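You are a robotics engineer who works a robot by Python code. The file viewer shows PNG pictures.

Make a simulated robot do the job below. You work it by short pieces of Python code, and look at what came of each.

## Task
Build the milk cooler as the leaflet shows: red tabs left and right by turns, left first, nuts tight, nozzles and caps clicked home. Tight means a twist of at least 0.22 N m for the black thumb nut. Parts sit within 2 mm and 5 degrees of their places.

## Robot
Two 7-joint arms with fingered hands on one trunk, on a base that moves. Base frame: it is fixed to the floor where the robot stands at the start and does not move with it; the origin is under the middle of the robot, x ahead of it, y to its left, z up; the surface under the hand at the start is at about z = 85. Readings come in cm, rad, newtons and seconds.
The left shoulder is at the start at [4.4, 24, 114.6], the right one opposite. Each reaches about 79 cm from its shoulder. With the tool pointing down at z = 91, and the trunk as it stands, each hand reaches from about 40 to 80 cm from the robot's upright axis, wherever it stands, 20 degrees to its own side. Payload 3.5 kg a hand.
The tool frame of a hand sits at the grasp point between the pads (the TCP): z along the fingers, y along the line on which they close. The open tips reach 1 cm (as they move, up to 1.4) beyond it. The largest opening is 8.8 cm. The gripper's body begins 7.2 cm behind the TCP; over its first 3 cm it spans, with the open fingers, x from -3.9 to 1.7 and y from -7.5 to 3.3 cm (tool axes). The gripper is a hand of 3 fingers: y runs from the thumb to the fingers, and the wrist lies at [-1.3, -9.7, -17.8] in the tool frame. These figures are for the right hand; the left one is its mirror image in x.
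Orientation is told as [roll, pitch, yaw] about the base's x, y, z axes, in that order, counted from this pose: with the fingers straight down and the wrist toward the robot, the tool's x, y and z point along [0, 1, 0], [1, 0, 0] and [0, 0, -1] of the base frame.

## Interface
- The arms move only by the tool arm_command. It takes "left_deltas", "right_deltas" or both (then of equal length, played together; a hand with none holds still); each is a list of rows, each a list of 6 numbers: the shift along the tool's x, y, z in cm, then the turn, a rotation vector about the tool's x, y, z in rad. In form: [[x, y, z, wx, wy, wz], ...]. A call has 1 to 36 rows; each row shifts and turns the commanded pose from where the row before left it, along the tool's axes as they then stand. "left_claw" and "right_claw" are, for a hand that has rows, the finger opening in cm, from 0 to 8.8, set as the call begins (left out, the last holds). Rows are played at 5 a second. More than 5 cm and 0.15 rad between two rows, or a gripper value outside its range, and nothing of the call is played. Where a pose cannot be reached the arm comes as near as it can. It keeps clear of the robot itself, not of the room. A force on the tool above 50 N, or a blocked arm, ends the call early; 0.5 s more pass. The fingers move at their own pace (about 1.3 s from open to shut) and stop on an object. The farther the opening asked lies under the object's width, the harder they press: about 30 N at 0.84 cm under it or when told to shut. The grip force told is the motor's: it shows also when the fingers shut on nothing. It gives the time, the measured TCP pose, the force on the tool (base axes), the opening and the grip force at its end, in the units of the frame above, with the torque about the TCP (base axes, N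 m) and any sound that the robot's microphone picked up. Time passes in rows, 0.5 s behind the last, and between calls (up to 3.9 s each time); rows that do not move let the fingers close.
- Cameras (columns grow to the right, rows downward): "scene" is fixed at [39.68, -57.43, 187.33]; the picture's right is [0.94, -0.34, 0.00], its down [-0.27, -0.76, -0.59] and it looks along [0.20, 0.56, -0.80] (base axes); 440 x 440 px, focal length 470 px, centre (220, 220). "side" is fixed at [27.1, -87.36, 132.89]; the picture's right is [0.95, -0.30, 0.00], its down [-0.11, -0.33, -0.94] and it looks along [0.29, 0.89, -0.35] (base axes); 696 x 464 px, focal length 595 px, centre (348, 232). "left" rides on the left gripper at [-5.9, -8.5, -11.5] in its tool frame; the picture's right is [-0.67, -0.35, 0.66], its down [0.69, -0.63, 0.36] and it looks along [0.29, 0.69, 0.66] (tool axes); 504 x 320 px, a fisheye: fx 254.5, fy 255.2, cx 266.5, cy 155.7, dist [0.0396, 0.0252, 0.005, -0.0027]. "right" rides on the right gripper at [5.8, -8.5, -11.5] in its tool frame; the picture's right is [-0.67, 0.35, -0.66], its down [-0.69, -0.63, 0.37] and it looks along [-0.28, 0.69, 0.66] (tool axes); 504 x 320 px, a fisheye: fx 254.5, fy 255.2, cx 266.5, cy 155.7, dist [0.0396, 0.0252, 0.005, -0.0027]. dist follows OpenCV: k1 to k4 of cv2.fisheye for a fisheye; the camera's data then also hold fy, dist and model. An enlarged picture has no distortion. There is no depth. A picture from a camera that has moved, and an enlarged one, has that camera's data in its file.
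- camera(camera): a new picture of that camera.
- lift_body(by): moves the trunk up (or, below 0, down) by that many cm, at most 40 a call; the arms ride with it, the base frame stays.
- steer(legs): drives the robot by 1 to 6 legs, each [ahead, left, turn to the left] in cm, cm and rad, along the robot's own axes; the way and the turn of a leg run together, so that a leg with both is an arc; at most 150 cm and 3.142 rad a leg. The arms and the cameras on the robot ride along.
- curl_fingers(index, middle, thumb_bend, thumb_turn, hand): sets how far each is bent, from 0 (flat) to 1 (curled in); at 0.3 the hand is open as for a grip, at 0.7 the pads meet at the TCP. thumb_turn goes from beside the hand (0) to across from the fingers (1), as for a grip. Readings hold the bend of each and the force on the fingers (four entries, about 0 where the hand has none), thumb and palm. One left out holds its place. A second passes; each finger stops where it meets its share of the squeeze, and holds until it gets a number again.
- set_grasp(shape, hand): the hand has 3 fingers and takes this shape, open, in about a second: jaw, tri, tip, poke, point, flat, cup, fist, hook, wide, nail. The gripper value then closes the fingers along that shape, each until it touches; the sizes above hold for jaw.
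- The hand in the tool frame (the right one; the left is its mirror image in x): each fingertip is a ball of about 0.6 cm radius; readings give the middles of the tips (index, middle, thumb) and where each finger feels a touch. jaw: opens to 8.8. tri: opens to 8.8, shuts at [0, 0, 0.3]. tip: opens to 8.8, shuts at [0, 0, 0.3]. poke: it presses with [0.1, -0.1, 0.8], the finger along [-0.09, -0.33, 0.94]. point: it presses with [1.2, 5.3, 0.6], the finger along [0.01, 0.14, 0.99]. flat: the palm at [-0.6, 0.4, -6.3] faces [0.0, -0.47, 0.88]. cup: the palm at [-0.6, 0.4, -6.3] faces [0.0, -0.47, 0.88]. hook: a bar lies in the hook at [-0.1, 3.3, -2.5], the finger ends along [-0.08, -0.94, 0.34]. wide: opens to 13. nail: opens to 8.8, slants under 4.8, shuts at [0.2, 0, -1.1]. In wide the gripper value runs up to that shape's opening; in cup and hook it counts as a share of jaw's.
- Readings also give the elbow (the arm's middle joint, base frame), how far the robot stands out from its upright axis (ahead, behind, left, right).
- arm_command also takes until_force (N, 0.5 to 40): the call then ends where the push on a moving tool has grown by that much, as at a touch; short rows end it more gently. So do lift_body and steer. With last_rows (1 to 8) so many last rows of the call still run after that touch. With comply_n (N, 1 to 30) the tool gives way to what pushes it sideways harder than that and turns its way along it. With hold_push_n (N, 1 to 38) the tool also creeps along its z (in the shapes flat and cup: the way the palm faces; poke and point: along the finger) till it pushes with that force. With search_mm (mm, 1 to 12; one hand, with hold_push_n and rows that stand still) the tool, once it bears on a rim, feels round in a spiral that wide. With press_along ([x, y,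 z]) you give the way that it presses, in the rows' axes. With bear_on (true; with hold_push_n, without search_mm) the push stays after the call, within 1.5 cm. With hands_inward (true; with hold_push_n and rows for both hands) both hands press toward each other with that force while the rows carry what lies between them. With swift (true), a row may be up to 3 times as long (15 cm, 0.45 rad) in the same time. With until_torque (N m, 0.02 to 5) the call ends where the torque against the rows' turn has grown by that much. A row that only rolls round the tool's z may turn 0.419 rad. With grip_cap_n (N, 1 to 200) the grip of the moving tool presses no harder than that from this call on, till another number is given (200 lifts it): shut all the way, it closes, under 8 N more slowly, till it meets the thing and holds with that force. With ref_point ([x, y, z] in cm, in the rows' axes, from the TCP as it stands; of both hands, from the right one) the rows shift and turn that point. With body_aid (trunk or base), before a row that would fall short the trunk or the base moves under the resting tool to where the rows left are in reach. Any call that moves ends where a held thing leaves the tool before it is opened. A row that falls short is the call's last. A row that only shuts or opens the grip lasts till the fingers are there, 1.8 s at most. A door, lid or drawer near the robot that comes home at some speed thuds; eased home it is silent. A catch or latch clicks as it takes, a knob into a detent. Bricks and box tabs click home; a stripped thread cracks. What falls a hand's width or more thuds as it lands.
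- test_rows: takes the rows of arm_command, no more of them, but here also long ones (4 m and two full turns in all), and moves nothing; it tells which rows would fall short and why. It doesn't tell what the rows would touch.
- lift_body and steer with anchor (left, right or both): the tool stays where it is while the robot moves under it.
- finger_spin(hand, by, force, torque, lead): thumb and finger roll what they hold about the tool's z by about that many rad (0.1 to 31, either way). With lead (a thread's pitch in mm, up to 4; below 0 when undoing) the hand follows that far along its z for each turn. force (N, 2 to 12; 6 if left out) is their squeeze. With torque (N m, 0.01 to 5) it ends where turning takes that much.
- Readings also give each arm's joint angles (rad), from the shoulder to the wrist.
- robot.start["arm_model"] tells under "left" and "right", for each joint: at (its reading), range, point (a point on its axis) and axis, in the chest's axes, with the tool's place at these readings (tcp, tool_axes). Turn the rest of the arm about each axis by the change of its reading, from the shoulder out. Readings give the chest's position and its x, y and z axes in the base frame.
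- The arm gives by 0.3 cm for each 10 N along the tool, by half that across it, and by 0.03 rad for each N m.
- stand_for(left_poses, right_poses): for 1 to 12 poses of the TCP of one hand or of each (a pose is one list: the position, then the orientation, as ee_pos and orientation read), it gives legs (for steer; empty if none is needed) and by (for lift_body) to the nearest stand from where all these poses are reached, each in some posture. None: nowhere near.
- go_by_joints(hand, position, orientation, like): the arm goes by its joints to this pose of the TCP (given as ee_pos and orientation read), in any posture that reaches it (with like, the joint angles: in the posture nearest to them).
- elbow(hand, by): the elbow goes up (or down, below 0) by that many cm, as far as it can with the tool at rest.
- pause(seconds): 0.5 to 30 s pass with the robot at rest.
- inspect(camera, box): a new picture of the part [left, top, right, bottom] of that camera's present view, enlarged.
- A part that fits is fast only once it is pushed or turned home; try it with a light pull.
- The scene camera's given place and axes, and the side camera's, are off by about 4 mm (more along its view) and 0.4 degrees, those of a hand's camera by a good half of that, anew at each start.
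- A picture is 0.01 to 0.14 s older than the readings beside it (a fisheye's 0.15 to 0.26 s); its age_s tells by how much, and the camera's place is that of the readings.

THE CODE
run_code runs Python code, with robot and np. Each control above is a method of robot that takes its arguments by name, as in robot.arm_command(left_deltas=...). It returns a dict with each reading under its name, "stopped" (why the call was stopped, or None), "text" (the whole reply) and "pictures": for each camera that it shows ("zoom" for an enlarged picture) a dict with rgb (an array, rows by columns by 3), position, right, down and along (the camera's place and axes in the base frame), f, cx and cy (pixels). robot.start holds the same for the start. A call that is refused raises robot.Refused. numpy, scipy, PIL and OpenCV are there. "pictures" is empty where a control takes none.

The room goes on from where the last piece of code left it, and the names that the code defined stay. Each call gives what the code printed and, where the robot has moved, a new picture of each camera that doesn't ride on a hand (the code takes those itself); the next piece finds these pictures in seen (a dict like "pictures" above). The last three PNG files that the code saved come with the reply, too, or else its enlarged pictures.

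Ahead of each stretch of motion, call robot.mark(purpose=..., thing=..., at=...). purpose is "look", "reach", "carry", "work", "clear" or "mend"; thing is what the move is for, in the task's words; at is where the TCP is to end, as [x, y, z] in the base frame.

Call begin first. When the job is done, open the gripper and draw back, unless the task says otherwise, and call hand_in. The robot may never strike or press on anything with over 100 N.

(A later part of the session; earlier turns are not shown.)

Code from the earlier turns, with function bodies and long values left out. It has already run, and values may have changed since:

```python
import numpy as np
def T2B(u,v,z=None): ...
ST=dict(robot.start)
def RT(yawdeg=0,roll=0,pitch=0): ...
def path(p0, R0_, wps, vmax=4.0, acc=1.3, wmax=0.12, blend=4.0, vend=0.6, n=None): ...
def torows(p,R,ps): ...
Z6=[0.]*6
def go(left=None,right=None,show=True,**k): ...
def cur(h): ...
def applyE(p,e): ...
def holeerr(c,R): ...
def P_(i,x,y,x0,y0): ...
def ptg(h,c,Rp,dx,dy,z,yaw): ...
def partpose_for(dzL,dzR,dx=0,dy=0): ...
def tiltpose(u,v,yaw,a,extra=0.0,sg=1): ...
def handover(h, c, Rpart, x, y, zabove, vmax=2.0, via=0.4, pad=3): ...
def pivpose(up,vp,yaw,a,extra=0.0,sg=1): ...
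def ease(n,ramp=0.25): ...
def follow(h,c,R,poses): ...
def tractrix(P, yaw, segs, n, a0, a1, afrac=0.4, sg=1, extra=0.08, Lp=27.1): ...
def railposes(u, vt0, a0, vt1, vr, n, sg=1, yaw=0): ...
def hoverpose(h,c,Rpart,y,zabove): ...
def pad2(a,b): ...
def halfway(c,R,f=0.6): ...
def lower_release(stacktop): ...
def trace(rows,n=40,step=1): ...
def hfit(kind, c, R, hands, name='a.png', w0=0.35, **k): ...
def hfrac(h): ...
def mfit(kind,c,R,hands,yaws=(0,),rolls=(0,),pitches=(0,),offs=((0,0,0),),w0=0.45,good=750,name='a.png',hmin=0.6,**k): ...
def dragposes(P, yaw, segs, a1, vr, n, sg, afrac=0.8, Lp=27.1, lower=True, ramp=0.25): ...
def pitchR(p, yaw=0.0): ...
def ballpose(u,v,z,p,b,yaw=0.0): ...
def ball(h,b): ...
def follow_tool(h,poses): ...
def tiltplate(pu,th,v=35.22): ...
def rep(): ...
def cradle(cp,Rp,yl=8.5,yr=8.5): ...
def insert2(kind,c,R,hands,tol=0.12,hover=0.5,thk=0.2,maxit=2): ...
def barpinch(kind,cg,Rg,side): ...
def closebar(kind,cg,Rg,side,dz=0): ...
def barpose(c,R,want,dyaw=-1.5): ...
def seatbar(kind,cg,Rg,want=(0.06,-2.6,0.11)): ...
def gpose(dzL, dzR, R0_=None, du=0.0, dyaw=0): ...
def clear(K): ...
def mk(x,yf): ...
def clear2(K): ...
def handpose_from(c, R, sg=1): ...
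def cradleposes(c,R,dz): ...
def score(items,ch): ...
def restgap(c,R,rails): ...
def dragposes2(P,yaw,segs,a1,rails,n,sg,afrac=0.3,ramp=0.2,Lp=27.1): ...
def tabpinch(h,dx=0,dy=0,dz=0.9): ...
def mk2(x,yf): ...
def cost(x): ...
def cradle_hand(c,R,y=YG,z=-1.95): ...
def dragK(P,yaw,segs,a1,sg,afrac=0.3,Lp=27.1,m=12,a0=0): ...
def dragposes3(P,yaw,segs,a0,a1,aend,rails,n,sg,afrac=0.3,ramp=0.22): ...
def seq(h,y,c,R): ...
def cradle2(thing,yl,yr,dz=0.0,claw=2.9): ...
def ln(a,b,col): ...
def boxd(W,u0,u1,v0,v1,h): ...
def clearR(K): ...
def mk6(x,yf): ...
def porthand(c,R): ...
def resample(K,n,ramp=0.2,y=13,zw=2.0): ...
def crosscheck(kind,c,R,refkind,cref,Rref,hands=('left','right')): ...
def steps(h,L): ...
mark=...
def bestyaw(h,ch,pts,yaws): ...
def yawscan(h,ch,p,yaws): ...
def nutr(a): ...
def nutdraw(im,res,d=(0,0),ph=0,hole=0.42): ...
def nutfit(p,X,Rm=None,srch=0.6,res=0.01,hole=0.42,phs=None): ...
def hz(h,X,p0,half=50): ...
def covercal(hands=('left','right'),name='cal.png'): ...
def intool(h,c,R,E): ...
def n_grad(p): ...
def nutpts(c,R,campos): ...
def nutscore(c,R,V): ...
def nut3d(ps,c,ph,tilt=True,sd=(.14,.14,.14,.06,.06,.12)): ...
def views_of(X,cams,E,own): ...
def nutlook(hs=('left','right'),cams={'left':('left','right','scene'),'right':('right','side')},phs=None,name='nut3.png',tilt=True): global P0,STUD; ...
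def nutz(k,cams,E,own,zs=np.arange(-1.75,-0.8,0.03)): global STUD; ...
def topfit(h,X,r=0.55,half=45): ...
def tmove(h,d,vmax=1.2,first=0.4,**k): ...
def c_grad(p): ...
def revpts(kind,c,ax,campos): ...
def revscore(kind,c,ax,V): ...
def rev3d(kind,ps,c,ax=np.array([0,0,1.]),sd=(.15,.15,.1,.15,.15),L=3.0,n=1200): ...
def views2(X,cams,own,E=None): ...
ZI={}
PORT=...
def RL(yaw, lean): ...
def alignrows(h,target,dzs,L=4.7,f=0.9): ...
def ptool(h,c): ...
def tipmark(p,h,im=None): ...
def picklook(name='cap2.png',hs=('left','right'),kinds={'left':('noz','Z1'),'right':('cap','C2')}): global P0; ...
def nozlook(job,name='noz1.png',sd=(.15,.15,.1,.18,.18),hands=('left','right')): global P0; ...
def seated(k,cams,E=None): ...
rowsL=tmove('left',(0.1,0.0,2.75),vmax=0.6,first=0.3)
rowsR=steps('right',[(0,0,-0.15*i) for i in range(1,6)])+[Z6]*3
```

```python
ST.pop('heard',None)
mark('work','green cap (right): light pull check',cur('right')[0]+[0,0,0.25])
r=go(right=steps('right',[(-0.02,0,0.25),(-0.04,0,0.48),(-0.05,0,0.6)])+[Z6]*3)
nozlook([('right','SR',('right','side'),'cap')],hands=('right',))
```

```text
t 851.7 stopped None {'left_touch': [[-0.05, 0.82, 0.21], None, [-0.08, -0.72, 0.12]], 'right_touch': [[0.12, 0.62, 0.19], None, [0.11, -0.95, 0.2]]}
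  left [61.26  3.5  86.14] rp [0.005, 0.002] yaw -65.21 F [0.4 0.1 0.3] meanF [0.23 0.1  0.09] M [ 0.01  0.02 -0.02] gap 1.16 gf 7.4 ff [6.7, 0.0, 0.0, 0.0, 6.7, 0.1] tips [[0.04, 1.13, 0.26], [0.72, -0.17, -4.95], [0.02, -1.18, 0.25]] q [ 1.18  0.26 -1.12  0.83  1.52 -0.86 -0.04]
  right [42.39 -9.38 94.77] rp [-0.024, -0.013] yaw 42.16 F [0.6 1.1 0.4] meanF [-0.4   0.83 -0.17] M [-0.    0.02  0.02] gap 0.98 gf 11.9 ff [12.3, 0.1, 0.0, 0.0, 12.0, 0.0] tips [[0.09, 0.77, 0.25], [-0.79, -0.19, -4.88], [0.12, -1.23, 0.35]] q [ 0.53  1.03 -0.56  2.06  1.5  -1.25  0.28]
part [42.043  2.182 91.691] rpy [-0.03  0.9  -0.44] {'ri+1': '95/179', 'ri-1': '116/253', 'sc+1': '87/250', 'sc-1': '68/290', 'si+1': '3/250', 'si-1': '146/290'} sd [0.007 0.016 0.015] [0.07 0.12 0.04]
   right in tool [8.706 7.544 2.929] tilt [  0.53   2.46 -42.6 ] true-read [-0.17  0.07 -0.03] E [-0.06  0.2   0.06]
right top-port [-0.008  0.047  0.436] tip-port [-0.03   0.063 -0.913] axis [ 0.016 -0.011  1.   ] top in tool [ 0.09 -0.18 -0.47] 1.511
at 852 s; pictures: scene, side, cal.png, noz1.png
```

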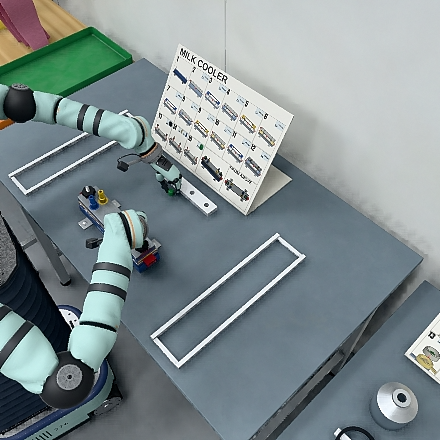

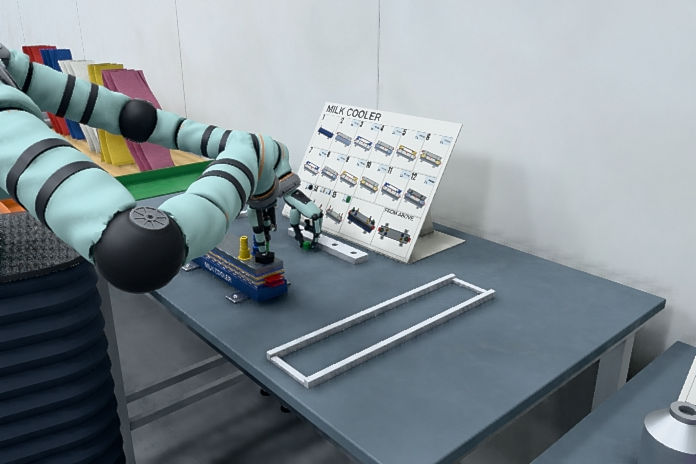

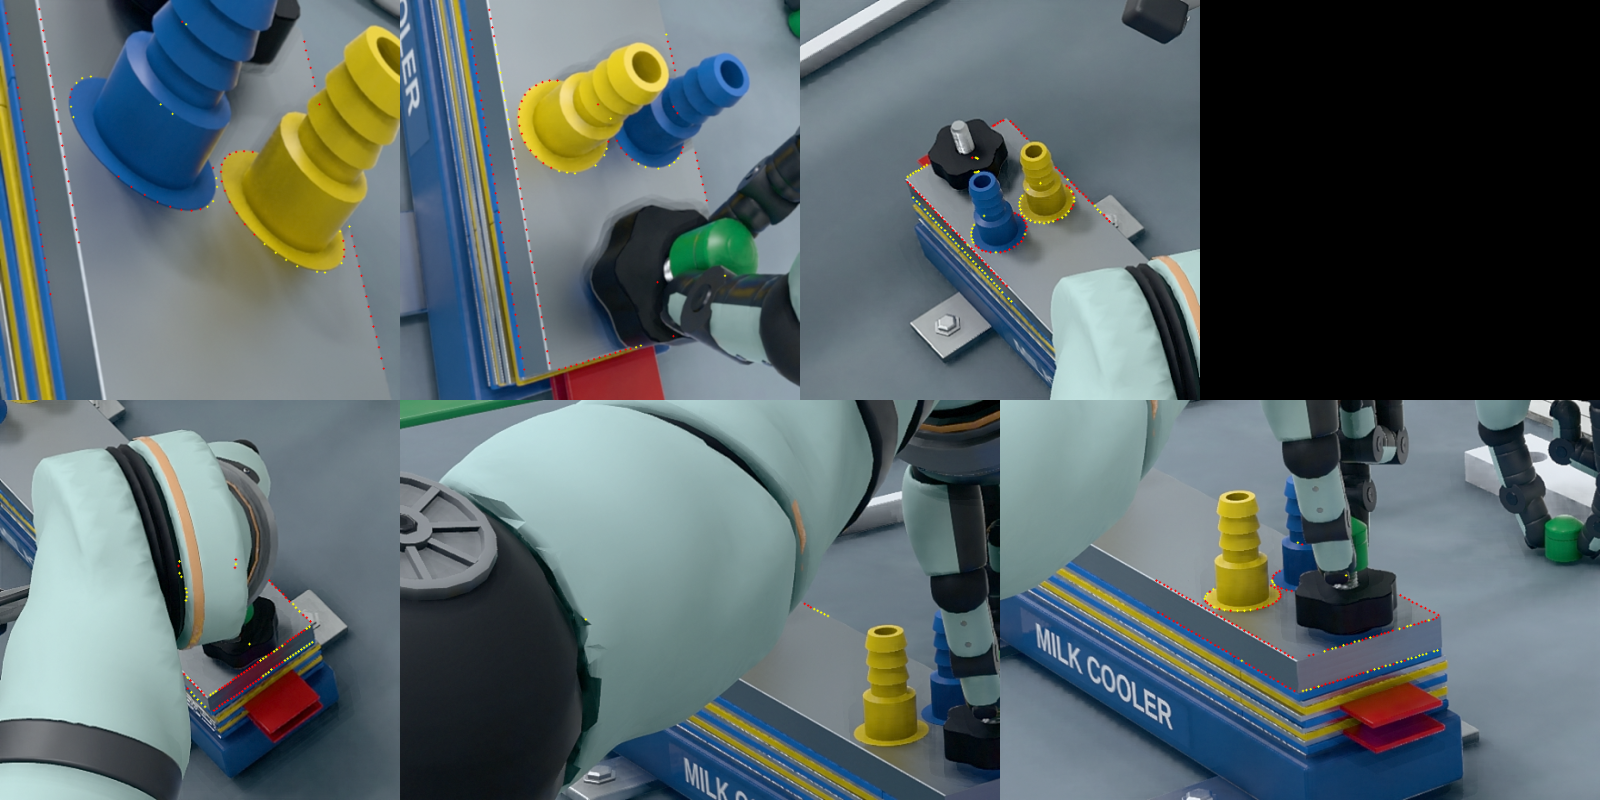

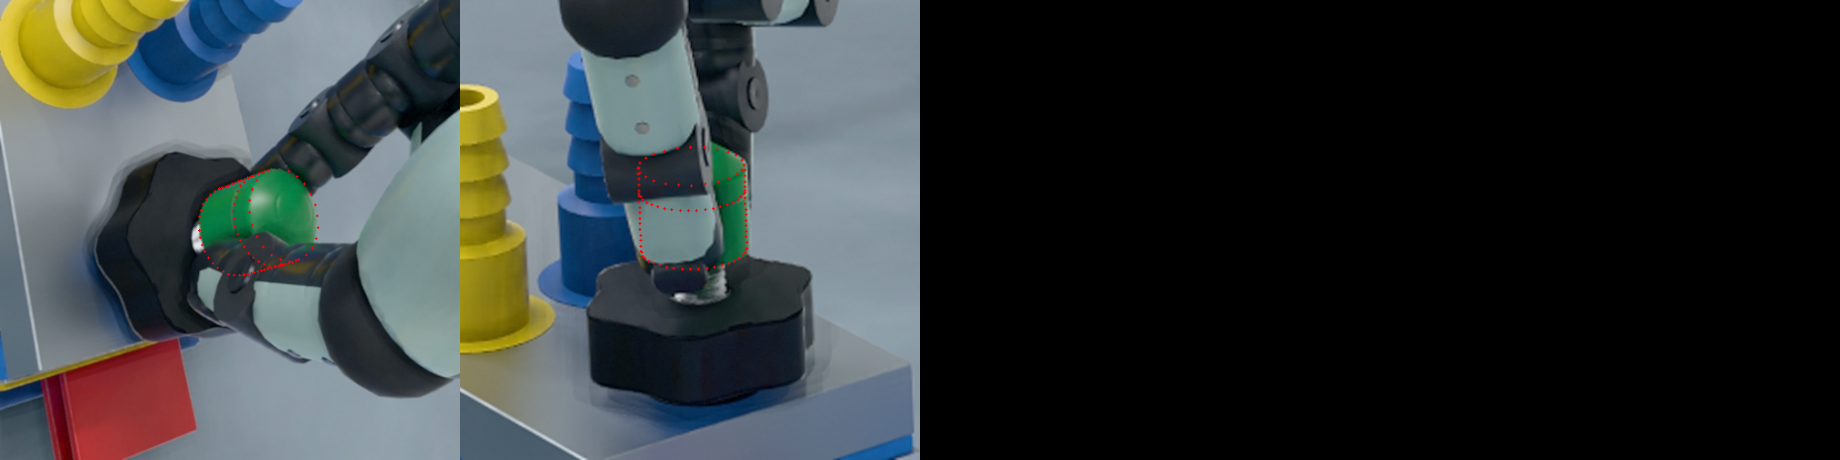

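```python
ST.pop('heard',None)
ZI['left']=(np.array([-0.08,0.05,-0.35]),np.array([0,0,-1.]))
X,Rh=cur('left');Rg=RT(-45)
G=PORT['SL']+[0,0,1.35+0.8]-Rg@ZI['left'][0]+T2B(0.1,0,0)
rowsL=torows(X,Rh,path(X,Rh,[(X+[0,0,3.5],Rh,1.2),(T2B(51,12,98.2),Rg,2.5),(G+[0,0,1.5],Rg,0.8),(G,Rg)],vmax=2.6,acc=0.6))
rowsR=steps('right',[(0,0,0.07),(0,0,0.14)])
trace({'left':rowsL});print(len(rowsL))
t_=robot.test_rows(left_deltas=rowsL)['text'];print(t_[:100])
if t_.startswith('every row'):
    mark('carry','green cap to the left stud (right cap: light pull)',G)
    r=go(left=rowsL+[Z6]*2,right=rowsR)
    nozlook([('right','SR',('right','side'),'cap'),('left','SL',('left','right','scene'),'cap')])
```

```text
left [[61.3, 3.5, 86.7], [61.3, 3.5, 87.8], [61.1, 3.6, 89.4], [59.8, 4.7, 90.8], [58.2, 6.0, 92.2], [56.6, 7.4, 93.5], [55.0, 8.7, 94.9], [53.4, 10.0, 96.2], [51.7, 11.3, 97.5], [49.5, 12.3, 98.1], [47.1, 12.7, 98.1], [45.2, 13.1, 98.1], [43.6, 13.4, 98.1], [42.4, 13.6, 97.9], [42.2, 13.7, 97.1], [42.2, 13.7, 96.6]]
16
every row is in reach
left fingertips at the last pose, as now bent (base frame): [[34.2, 28.9, 96.3
t 855.5 stopped None {'left_touch': [[-0.07, 0.84, 0.29], None, [-0.16, -0.72, 0.2]], 'right_touch': [[0.03, 0.63, 0.17], None, [0.14, -0.85, 0.12]]}
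  left [42.12 13.68 96.58] rp [-0.001, -0.003] yaw -44.93 F [ 0.9 -0.3  1.1] meanF [ 0.1   0.1  -0.14] M [-0.01  0.    0.05] gap 0.89 gf 6.9 ff [6.2, 0.0, 0.0, 0.1, 6.3, 0.0] tips [[0.05, 1.06, 0.34], [0.72, -0.17, -4.95], [-0.08, -1.04, 0.19]] q [ 1.12  0.8  -1.23  2.24  1.11 -1.52  1.55]
  right [42.37 -9.41 94.81] rp [-0.026, -0.013] yaw 42.05 F [-1.4  1.7 -4.2] meanF [-0.99  0.74 -3.81] M [-0.01 -0.05 -0.01] gap 0.98 gf 12.2 ff [11.7, 0.0, 0.0, 0.0, 12.2, 0.0] tips [[0.09, 0.77, 0.25], [-0.79, -0.19, -4.88], [0.07, -1.34, 0.21]] q [ 0.53  1.03 -0.56  2.06  1.5  -1.25  0.28]
part [42.05   2.184 91.688] rpy [-0.05  0.64 -0.43] {'le+1': '128/250', 'le-1': '105/232', 'ri+1': '102/181', 'ri-1': '110/253', 'sc+1': '94/250', 'sc-1': '85/290', 'si+1': '7/250', 'si-1': '144/290'} sd [0.007 0.015 0.014] [0.06 0.1  0.04]
   left in tool [-8.122  7.987  4.89 ] tilt [ 0.08  0.61 44.53] true-read [ 0.02 -0.09 -0.03] E [ 0.09 -0.15  0.04]
   right in tool [8.722 7.57  2.973] tilt [  0.53   2.21 -42.59] true-read [-0.16  0.08 -0.03] E [-0.05  0.19  0.06]
right top-port [-0.008  0.041  0.458] tip-port [-0.018  0.064 -0.891] axis [ 0.007 -0.017  1.   ] top in tool [ 0.1  -0.16 -0.45] 1.479
left top-port [-0.134 -0.18   2.345] tip-port [-0.222 -0.124  0.999] axis [ 0.065 -0.041  0.997] top in tool [-0.27 -0.03 -0.56] 1.738
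at 856 s; pictures: scene, side, cal.png, noz1.png
```

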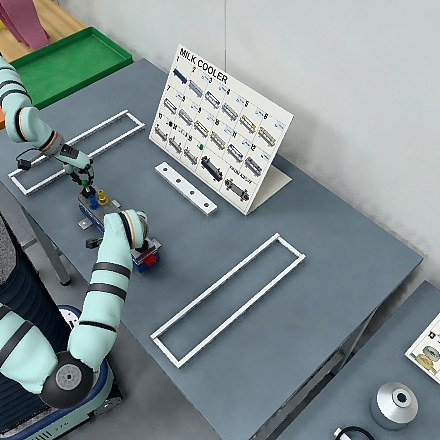

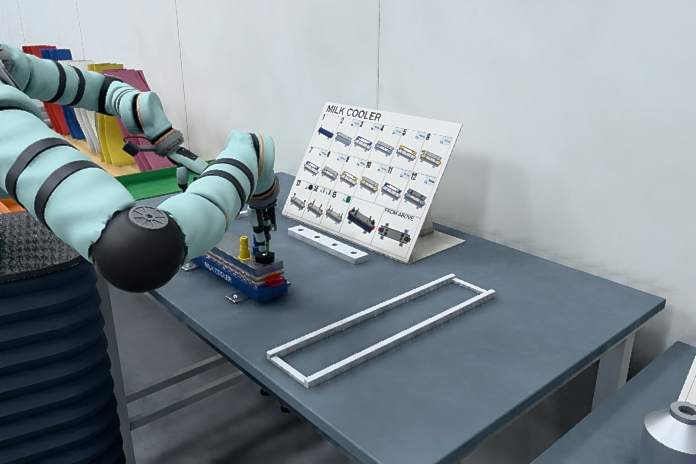

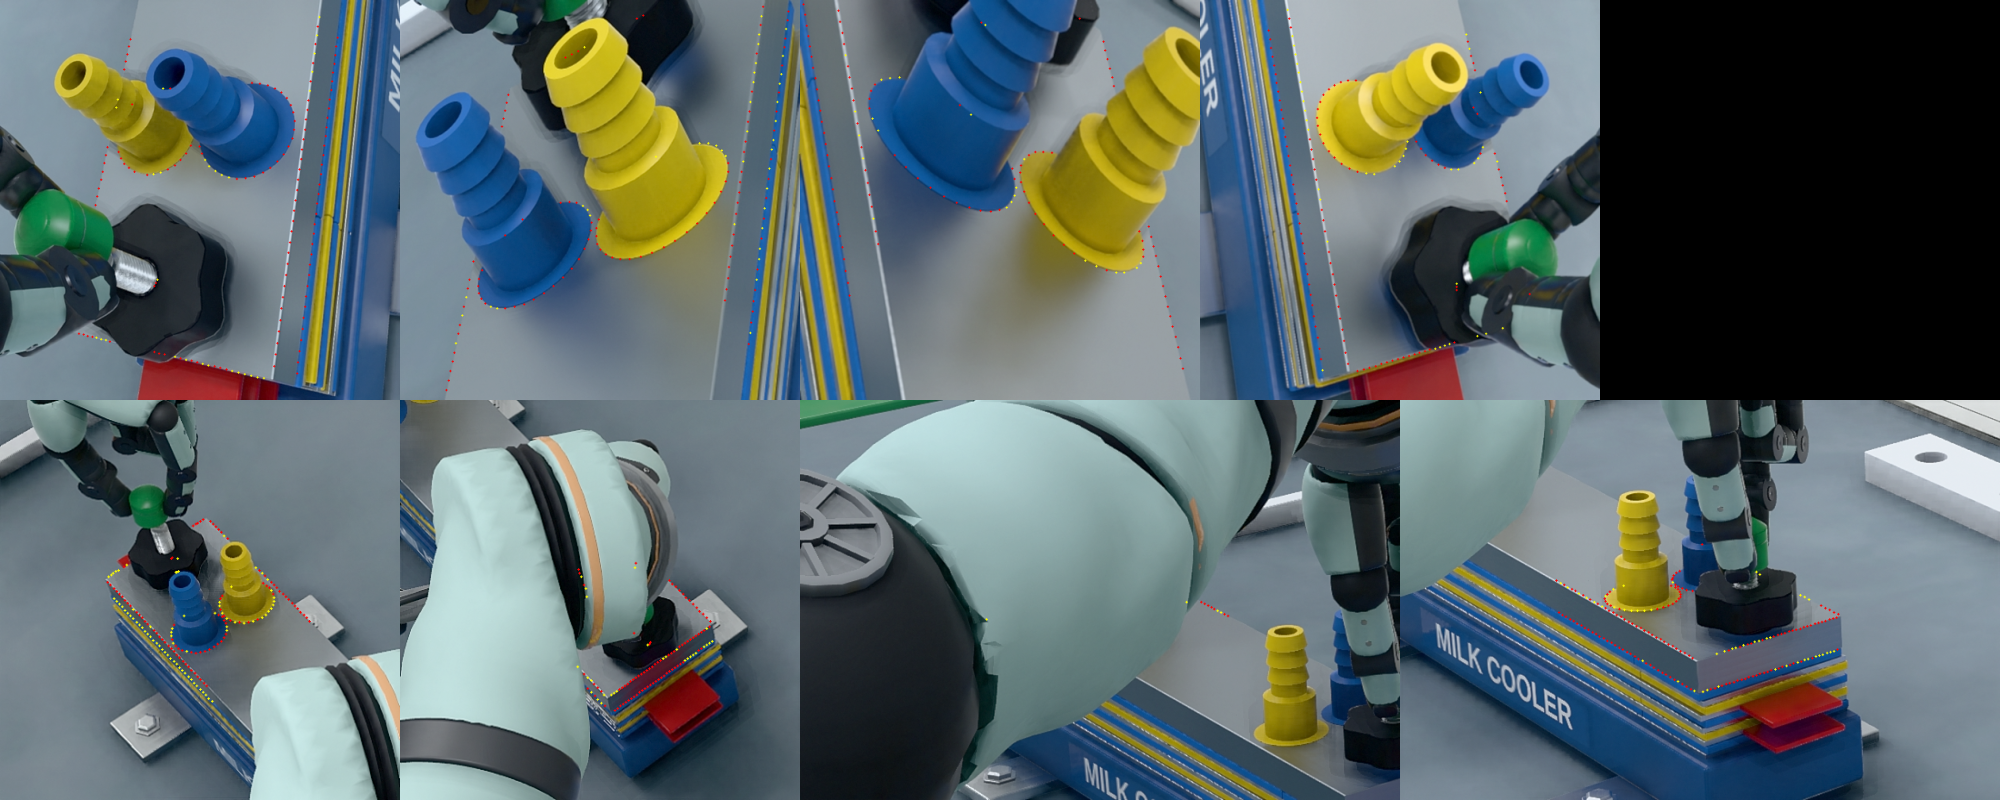

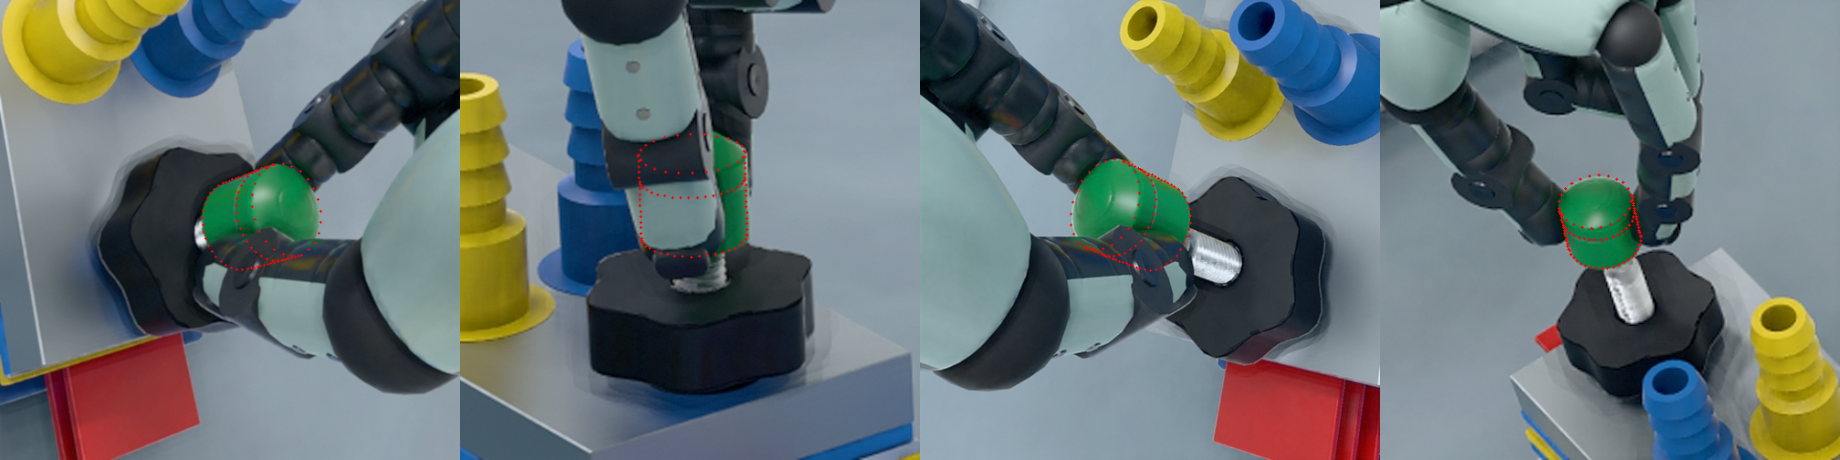

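```python
ST.pop('heard',None)
X,Rh=cur('right')
rowsR=steps('right',[(0,0,-0.15),(0,0,-0.15),(0,0,-0.15)])
p0=X+[0,0,-0.15]
END=T2B(35,-22,104)
rowsR+=torows(p0,Rh,path(p0,Rh,[(X+[0,0,3.8],Rh,1.0),(END,RT(25))],vmax=2.8,acc=0.7))
rowsL=alignrows('left',PORT['SL'],[(0.9,0.3),(0.7,0.6),(0.5,0.9),(0.35,1.0)],L=1.35,f=0.3)
trace({'right':rowsR,'left':rowsL})
n=len(rowsR)
t_=robot.test_rows(right_deltas=rowsR,left_deltas=rowsL+[Z6]*(n-len(rowsL)))['text'];print(t_[:100])
if t_.startswith('every row'):
    mark('carry','green cap over the left stud; right hand lets go and draws back',cur('left')[0]+T2B(0.22,0.12,-0.65))
    r=go(left=rowsL,right=rowsR,right_claw=3.2)
    nozlook([('left','SL',('left','scene','side'),'cap')],hands=('left',))
```

```text
right [[42.4, -9.4, 94.7], [42.4, -9.4, 94.7], [42.4, -9.4, 94.7], [42.4, -9.4, 95.3], [42.4, -9.4, 96.6], [42.2, -9.6, 98.5], [41.1, -11.6, 99.6], [39.8, -13.9, 100.5], [38.5, -16.1, 101.5], [37.3, -18.0, 102.3], [36.4, -19.6, 103.0], [35.7, -20.8, 103.5], [35.3, -21.6, 103.8], [35.0, -22.0, 104.0]]
left [[42.2, 13.7, 96.5], [42.2, 13.8, 96.3], [42.3, 13.8, 96.1], [42.3, 13.8, 95.9]]
every row is in reach
left fingertips at the last pose, as now bent (base frame): [[34.4, 29.1, 95.6
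t 858.7 stopped None {'left_touch': [[-0.1, 0.69, 0.19], None, [-0.1, -0.87, 0.22]]}
  left [42.3  13.92 95.92] rp [-0.001, -0.018] yaw -44.99 F [ 0.1  0.8 -0.1] meanF None M [-0.02  0.01  0.  ] gap 1.2 gf 6.7 ff [7.1, 0.0, 0.1, 0.0, 7.0, 0.0] tips [[-0.03, 1.14, 0.35], [0.72, -0.17, -4.95], [-0.2, -1.16, 0.2]] q [ 1.09  0.8  -1.24  2.24  1.06 -1.49  1.54]
  right [ 35.   -22.07 104.02] rp [0.003, -0.004] yaw 25.09 F [-0.  -0.5  0.1] meanF None M [-0.    0.02 -0.02] gap 2.98 gf 0.0 ff [0.0, 0.0, 0.0, 0.1, 0.0, 0.0] tips [[0.06, 2.24, 0.39], [-0.66, -0.3, -4.02], [-0.04, -2.31, 0.33]] q [ 0.01  1.57  0.04  2.19  1.85 -1.05  0.28]
part [42.047  2.16  91.706] rpy [-0.01  0.4  -0.44] {'le+1': '141/250', 'le-1': '103/216', 'sc+1': '82/250', 'sc-1': '70/290', 'si+1': '115/250', 'si-1': '165/290'} sd [0.006 0.016 0.01 ] [0.06 0.11 0.04]
   left in tool [-8.334  7.99   4.321] tilt [ 0.82  1.11 44.57] true-read [-0.06 -0.15 -0.06] E [-0.01 -0.16  0.07]
left top-port [-0.042  0.057  1.628] tip-port [-0.086  0.028  0.279] axis [0.032 0.021 0.999] top in tool [-0.23 -0.06 -0.54] 2.612
at 859 s; pictures: scene, side, cal.png, noz1.png
```

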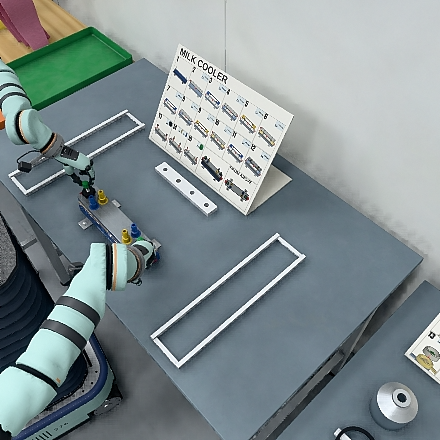

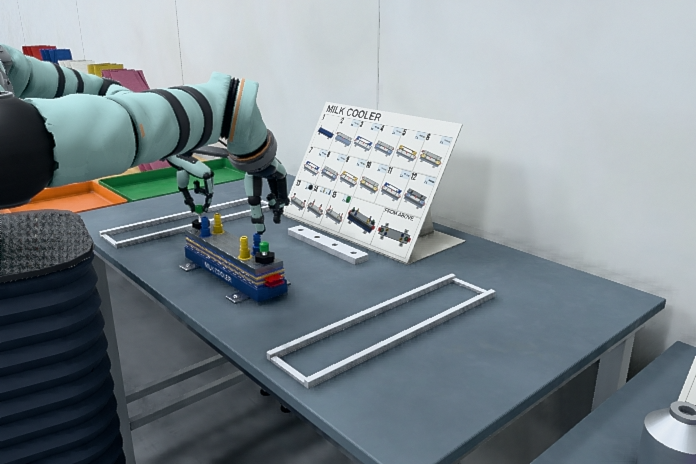

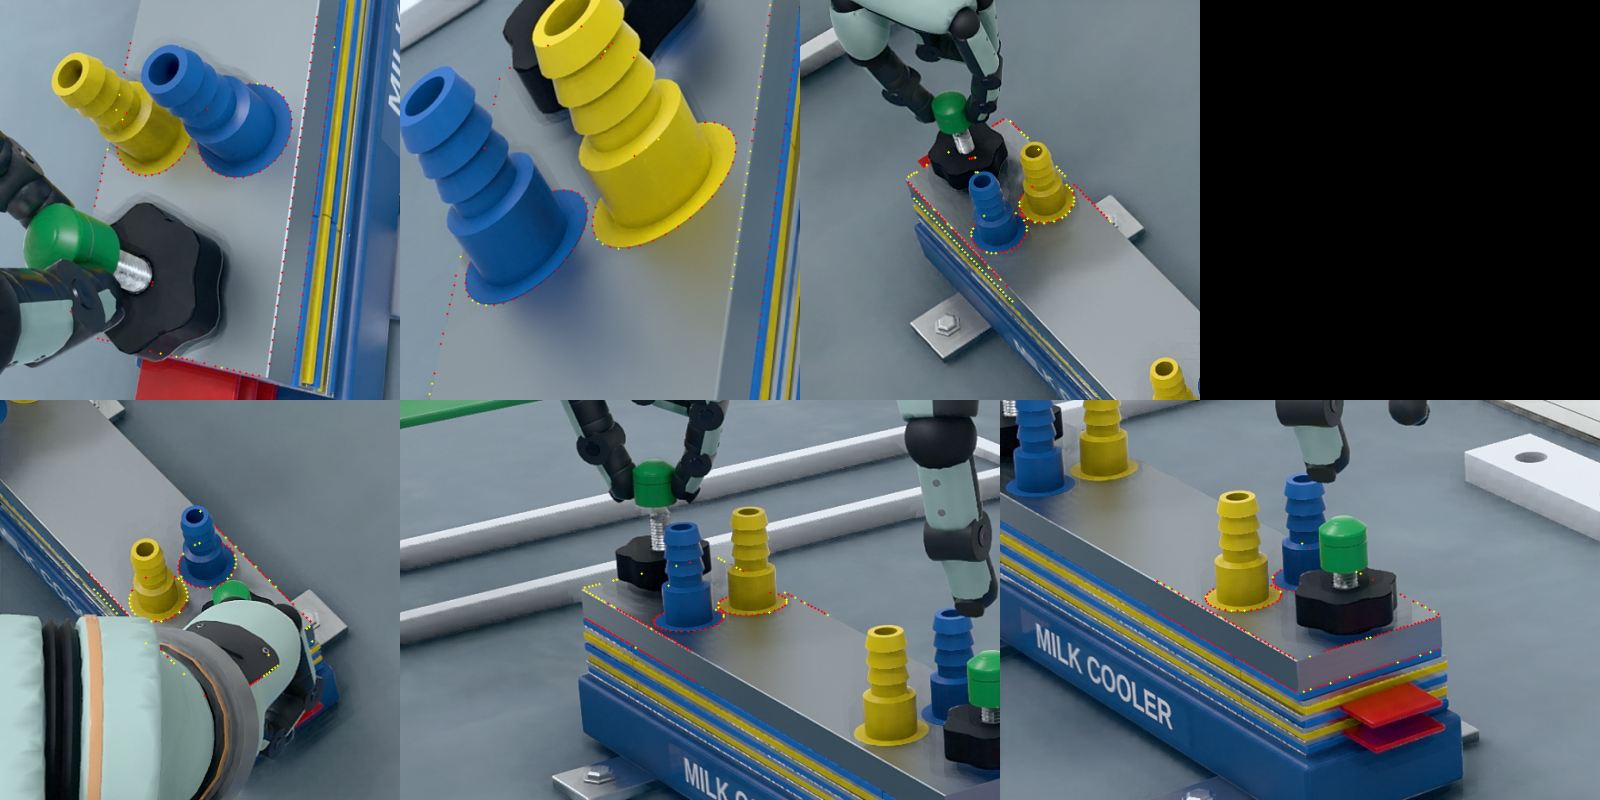

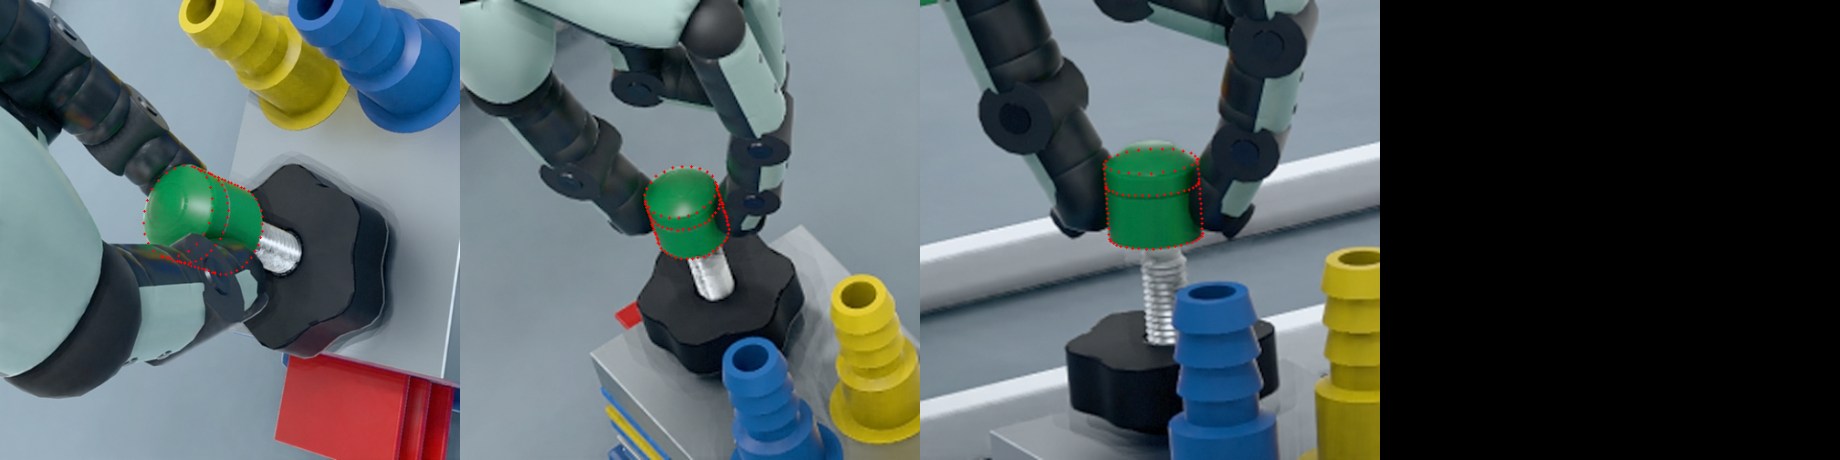

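```python
ST.pop('heard',None)
mark('carry','green cap onto the left stud',cur('left')[0]+T2B(0.1,-0.04,-0.85))
r=go(left=steps('left',[(0.07,-0.03,-0.05),(0.1,-0.04,-0.17),(0.1,-0.04,-0.33),(0.1,-0.04,-0.5),(0.1,-0.04,-0.68),(0.1,-0.04,-0.85)])+[Z6]*2,until_force=4)
nozlook([('left','SL',('left','scene','side'),'cap')],hands=('left',))
```

```text
t 861.1 stopped None {'left_touch': [[-0.14, 0.74, 0.17], None, [-0.12, -0.82, 0.13]]}
  left [42.47 13.72 95.05] rp [-0.001, -0.018] yaw -44.99 F [0.4 0.  0.6] meanF [-0.56  0.2   0.12] M [-0.02 -0.    0.01] gap 1.21 gf 7.2 ff [6.8, 0.0, 0.0, 0.0, 7.1, 0.0] tips [[-0.08, 1.0, 0.3], [0.72, -0.17, -4.95], [-0.2, -1.16, 0.2]] q [ 1.07  0.8  -1.24  2.22  1.03 -1.48  1.52]
  right [ 35.   -22.05 104.01] rp [0.004, -0.006] yaw 24.97 F [ 0.4 -0.4  1. ] meanF [-0.08 -0.12 -0.09] M [-0.03  0.01 -0.03] gap 2.98 gf 0.1 ff [0.0, 0.0, 0.0, 0.0, 0.1, 0.1] tips [[0.06, 2.24, 0.39], [-0.66, -0.3, -4.02], [-0.04, -2.31, 0.33]] q [ 0.01  1.57  0.03  2.19  1.84 -1.06  0.28]
part [42.047  2.162 91.707] rpy [-0.    0.36 -0.43] {'le+1': '137/250', 'le-1': '98/187', 'sc+1': '83/250', 'sc-1': '59/290', 'si+1': '108/250', 'si-1': '164/290'} sd [0.006 0.017 0.01 ] [0.06 0.11 0.04]
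   left in tool [-8.446  7.867  3.523] tilt [ 0.77  1.1  44.56] true-read [-0.07  0.02  0.03] E [ 0.06 -0.04  0.1 ]
left top-port [0.115 0.039 0.863] tip-port [ 0.02   0.    -0.483] axis [0.071 0.029 0.997] top in tool [-0.24 -0.07 -0.56] 2.579
at 861 s; pictures: scene, side, cal.png, noz1.png
```

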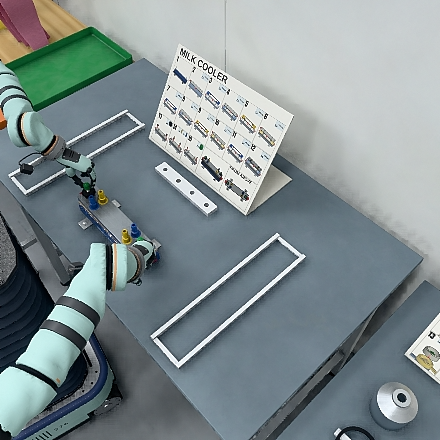

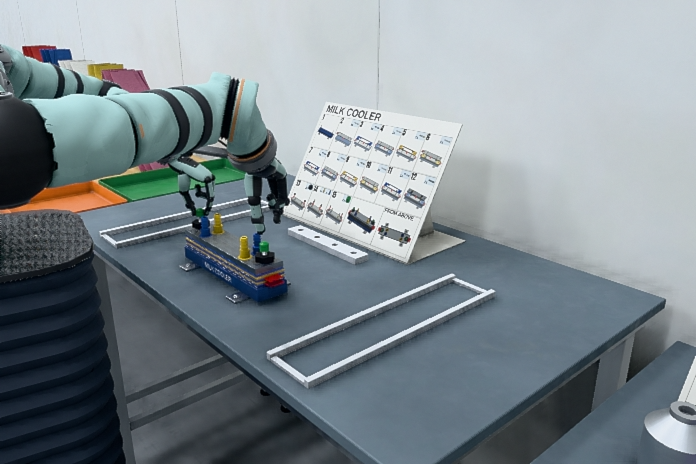

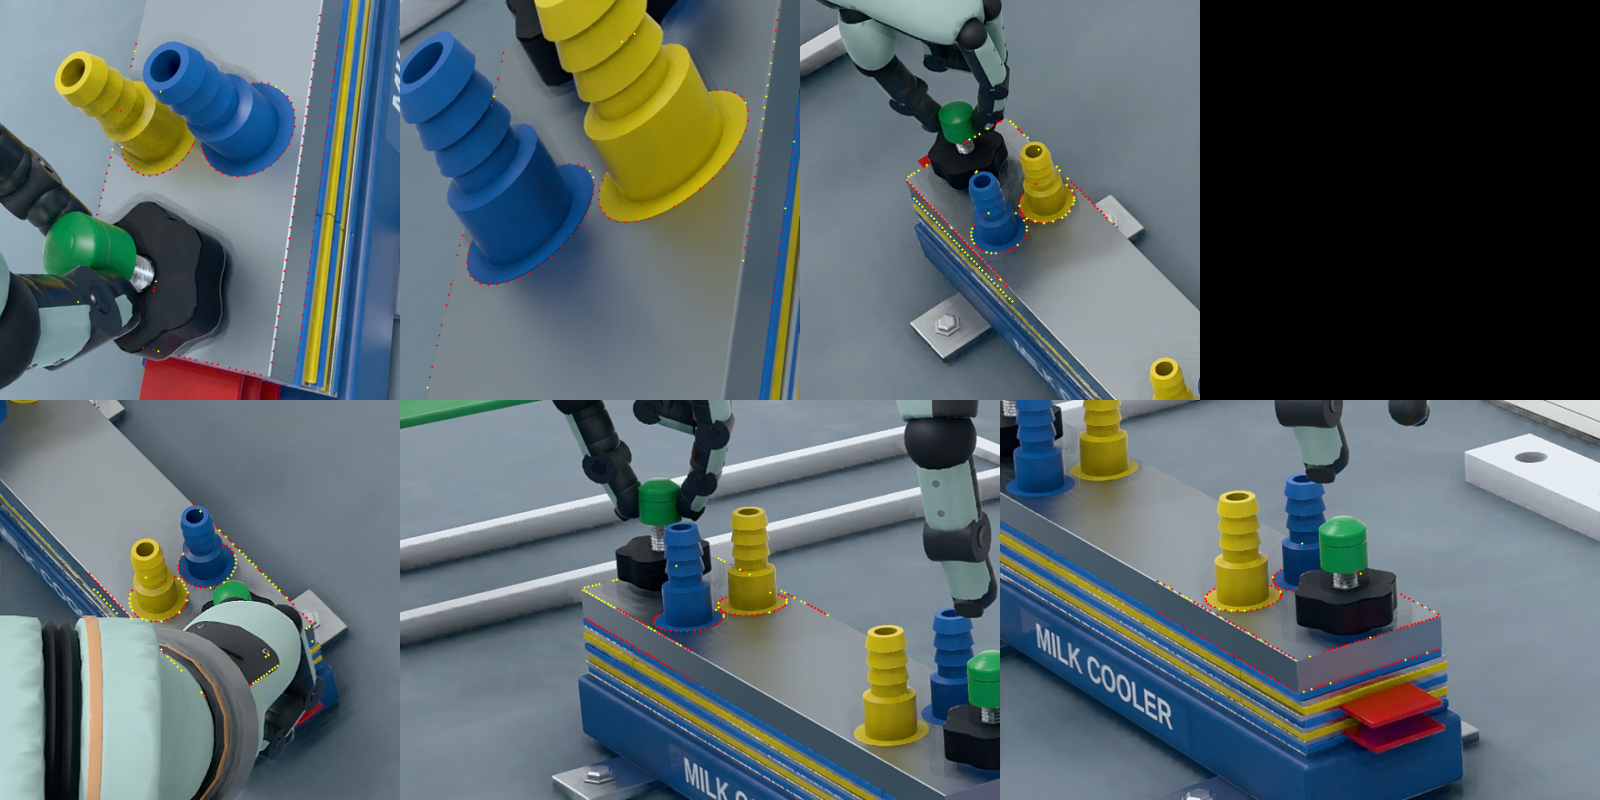

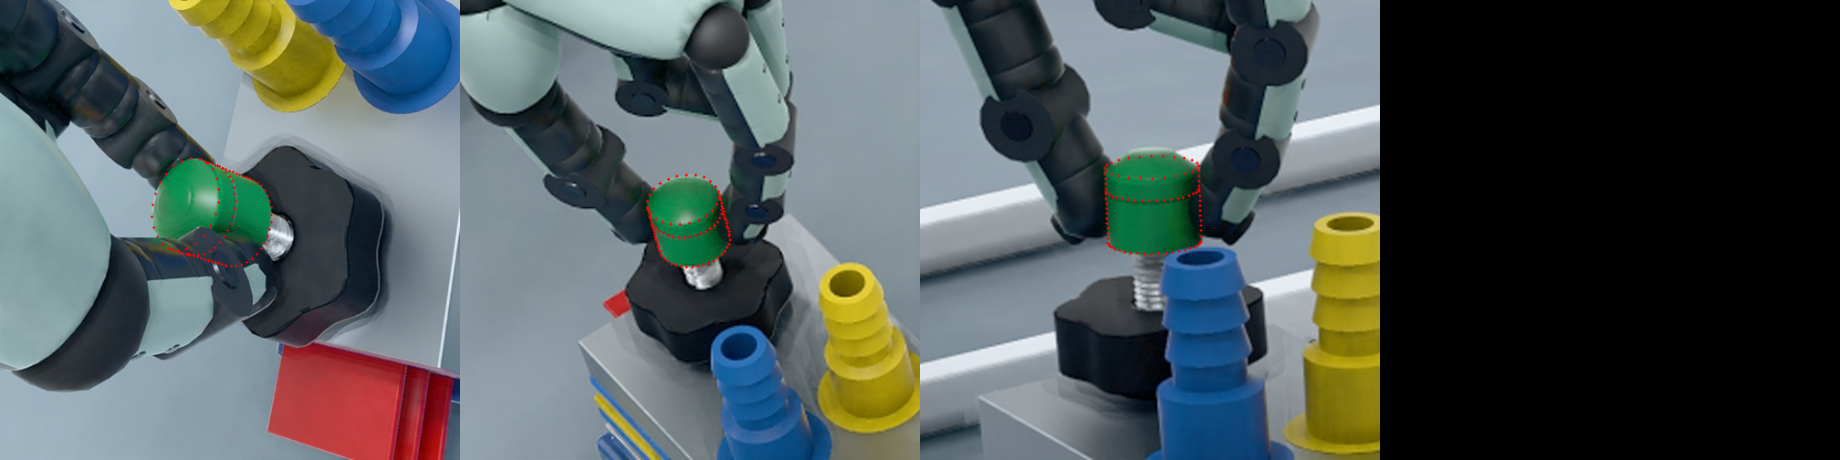

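```python
ST.pop('heard',None)
mark('work','green cap: press home on the left stud',cur('left')[0]-[0,0,0.65])
r=go(left=steps('left',[(-0.03,0,-0.1),(-0.06,-0.01,-0.25),(-0.06,-0.01,-0.42),(-0.06,-0.01,-0.6),(-0.06,-0.01,-0.78),(-0.06,-0.01,-0.95),(-0.06,-0.01,-1.1)])+[Z6]*3,left_claw=0,grip_cap_n=11,until_force=13)
nozlook([('left','SL',('left','scene','side'),'cap')],hands=('left',))
```

```text
t 863.2 stopped None {'left_touch': [[-0.08, 0.74, 0.33], None, [-0.07, -0.72, 0.18]], 'heard': 'snap'}
  left [42.37 13.75 94.46] rp [0.0, -0.022] yaw -44.93 F [-2.6  2.3  9.4] meanF [-1.86  2.16 10.08] M [ 0.01 -0.02  0.02] gap 1.11 gf 11.1 ff [10.2, 0.0, 0.1, 0.0, 12.7, 0.1] tips [[-0.08, 1.0, 0.3], [0.72, -0.17, -4.95], [-0.2, -1.16, 0.2]] q [ 1.06  0.79 -1.25  2.21  1.   -1.46  1.52]
  right [ 34.98 -21.94 104.1 ] rp [0.002, -0.006] yaw 24.97 F [ 0.2 -0.2 -0.2] meanF [-0.15 -0.14  0.1 ] M [ 0.01 -0.04 -0.01] gap 2.98 gf 0.1 ff [0.0, 0.0, 0.0, 0.1, 0.0, 0.0] tips [[0.06, 2.24, 0.39], [-0.66, -0.3, -4.02], [-0.04, -2.31, 0.33]] q [ 0.01  1.57  0.03  2.19  1.85 -1.06  0.28]
part [42.048  2.166 91.706] rpy [ 0.    0.28 -0.47] {'le+1': '135/250', 'le-1': '79/161', 'sc+1': '69/250', 'sc-1': '82/290', 'si+1': '113/250', 'si-1': '150/290'} sd [0.006 0.016 0.01 ] [0.06 0.12 0.04]
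   left in tool [-8.374  7.887  2.784] tilt [ 0.87  1.23 44.51] true-read [-0.02 -0.04 -0.14] E [ 0.07 -0.11 -0.02]
left top-port [-0.023  0.009  0.46 ] tip-port [-0.008  0.004 -0.89 ] axis [-0.011  0.004  1.   ] top in tool [-0.28 -0.12 -0.92] 2.54
at 863 s; pictures: scene, side, cal.png, noz1.png
```

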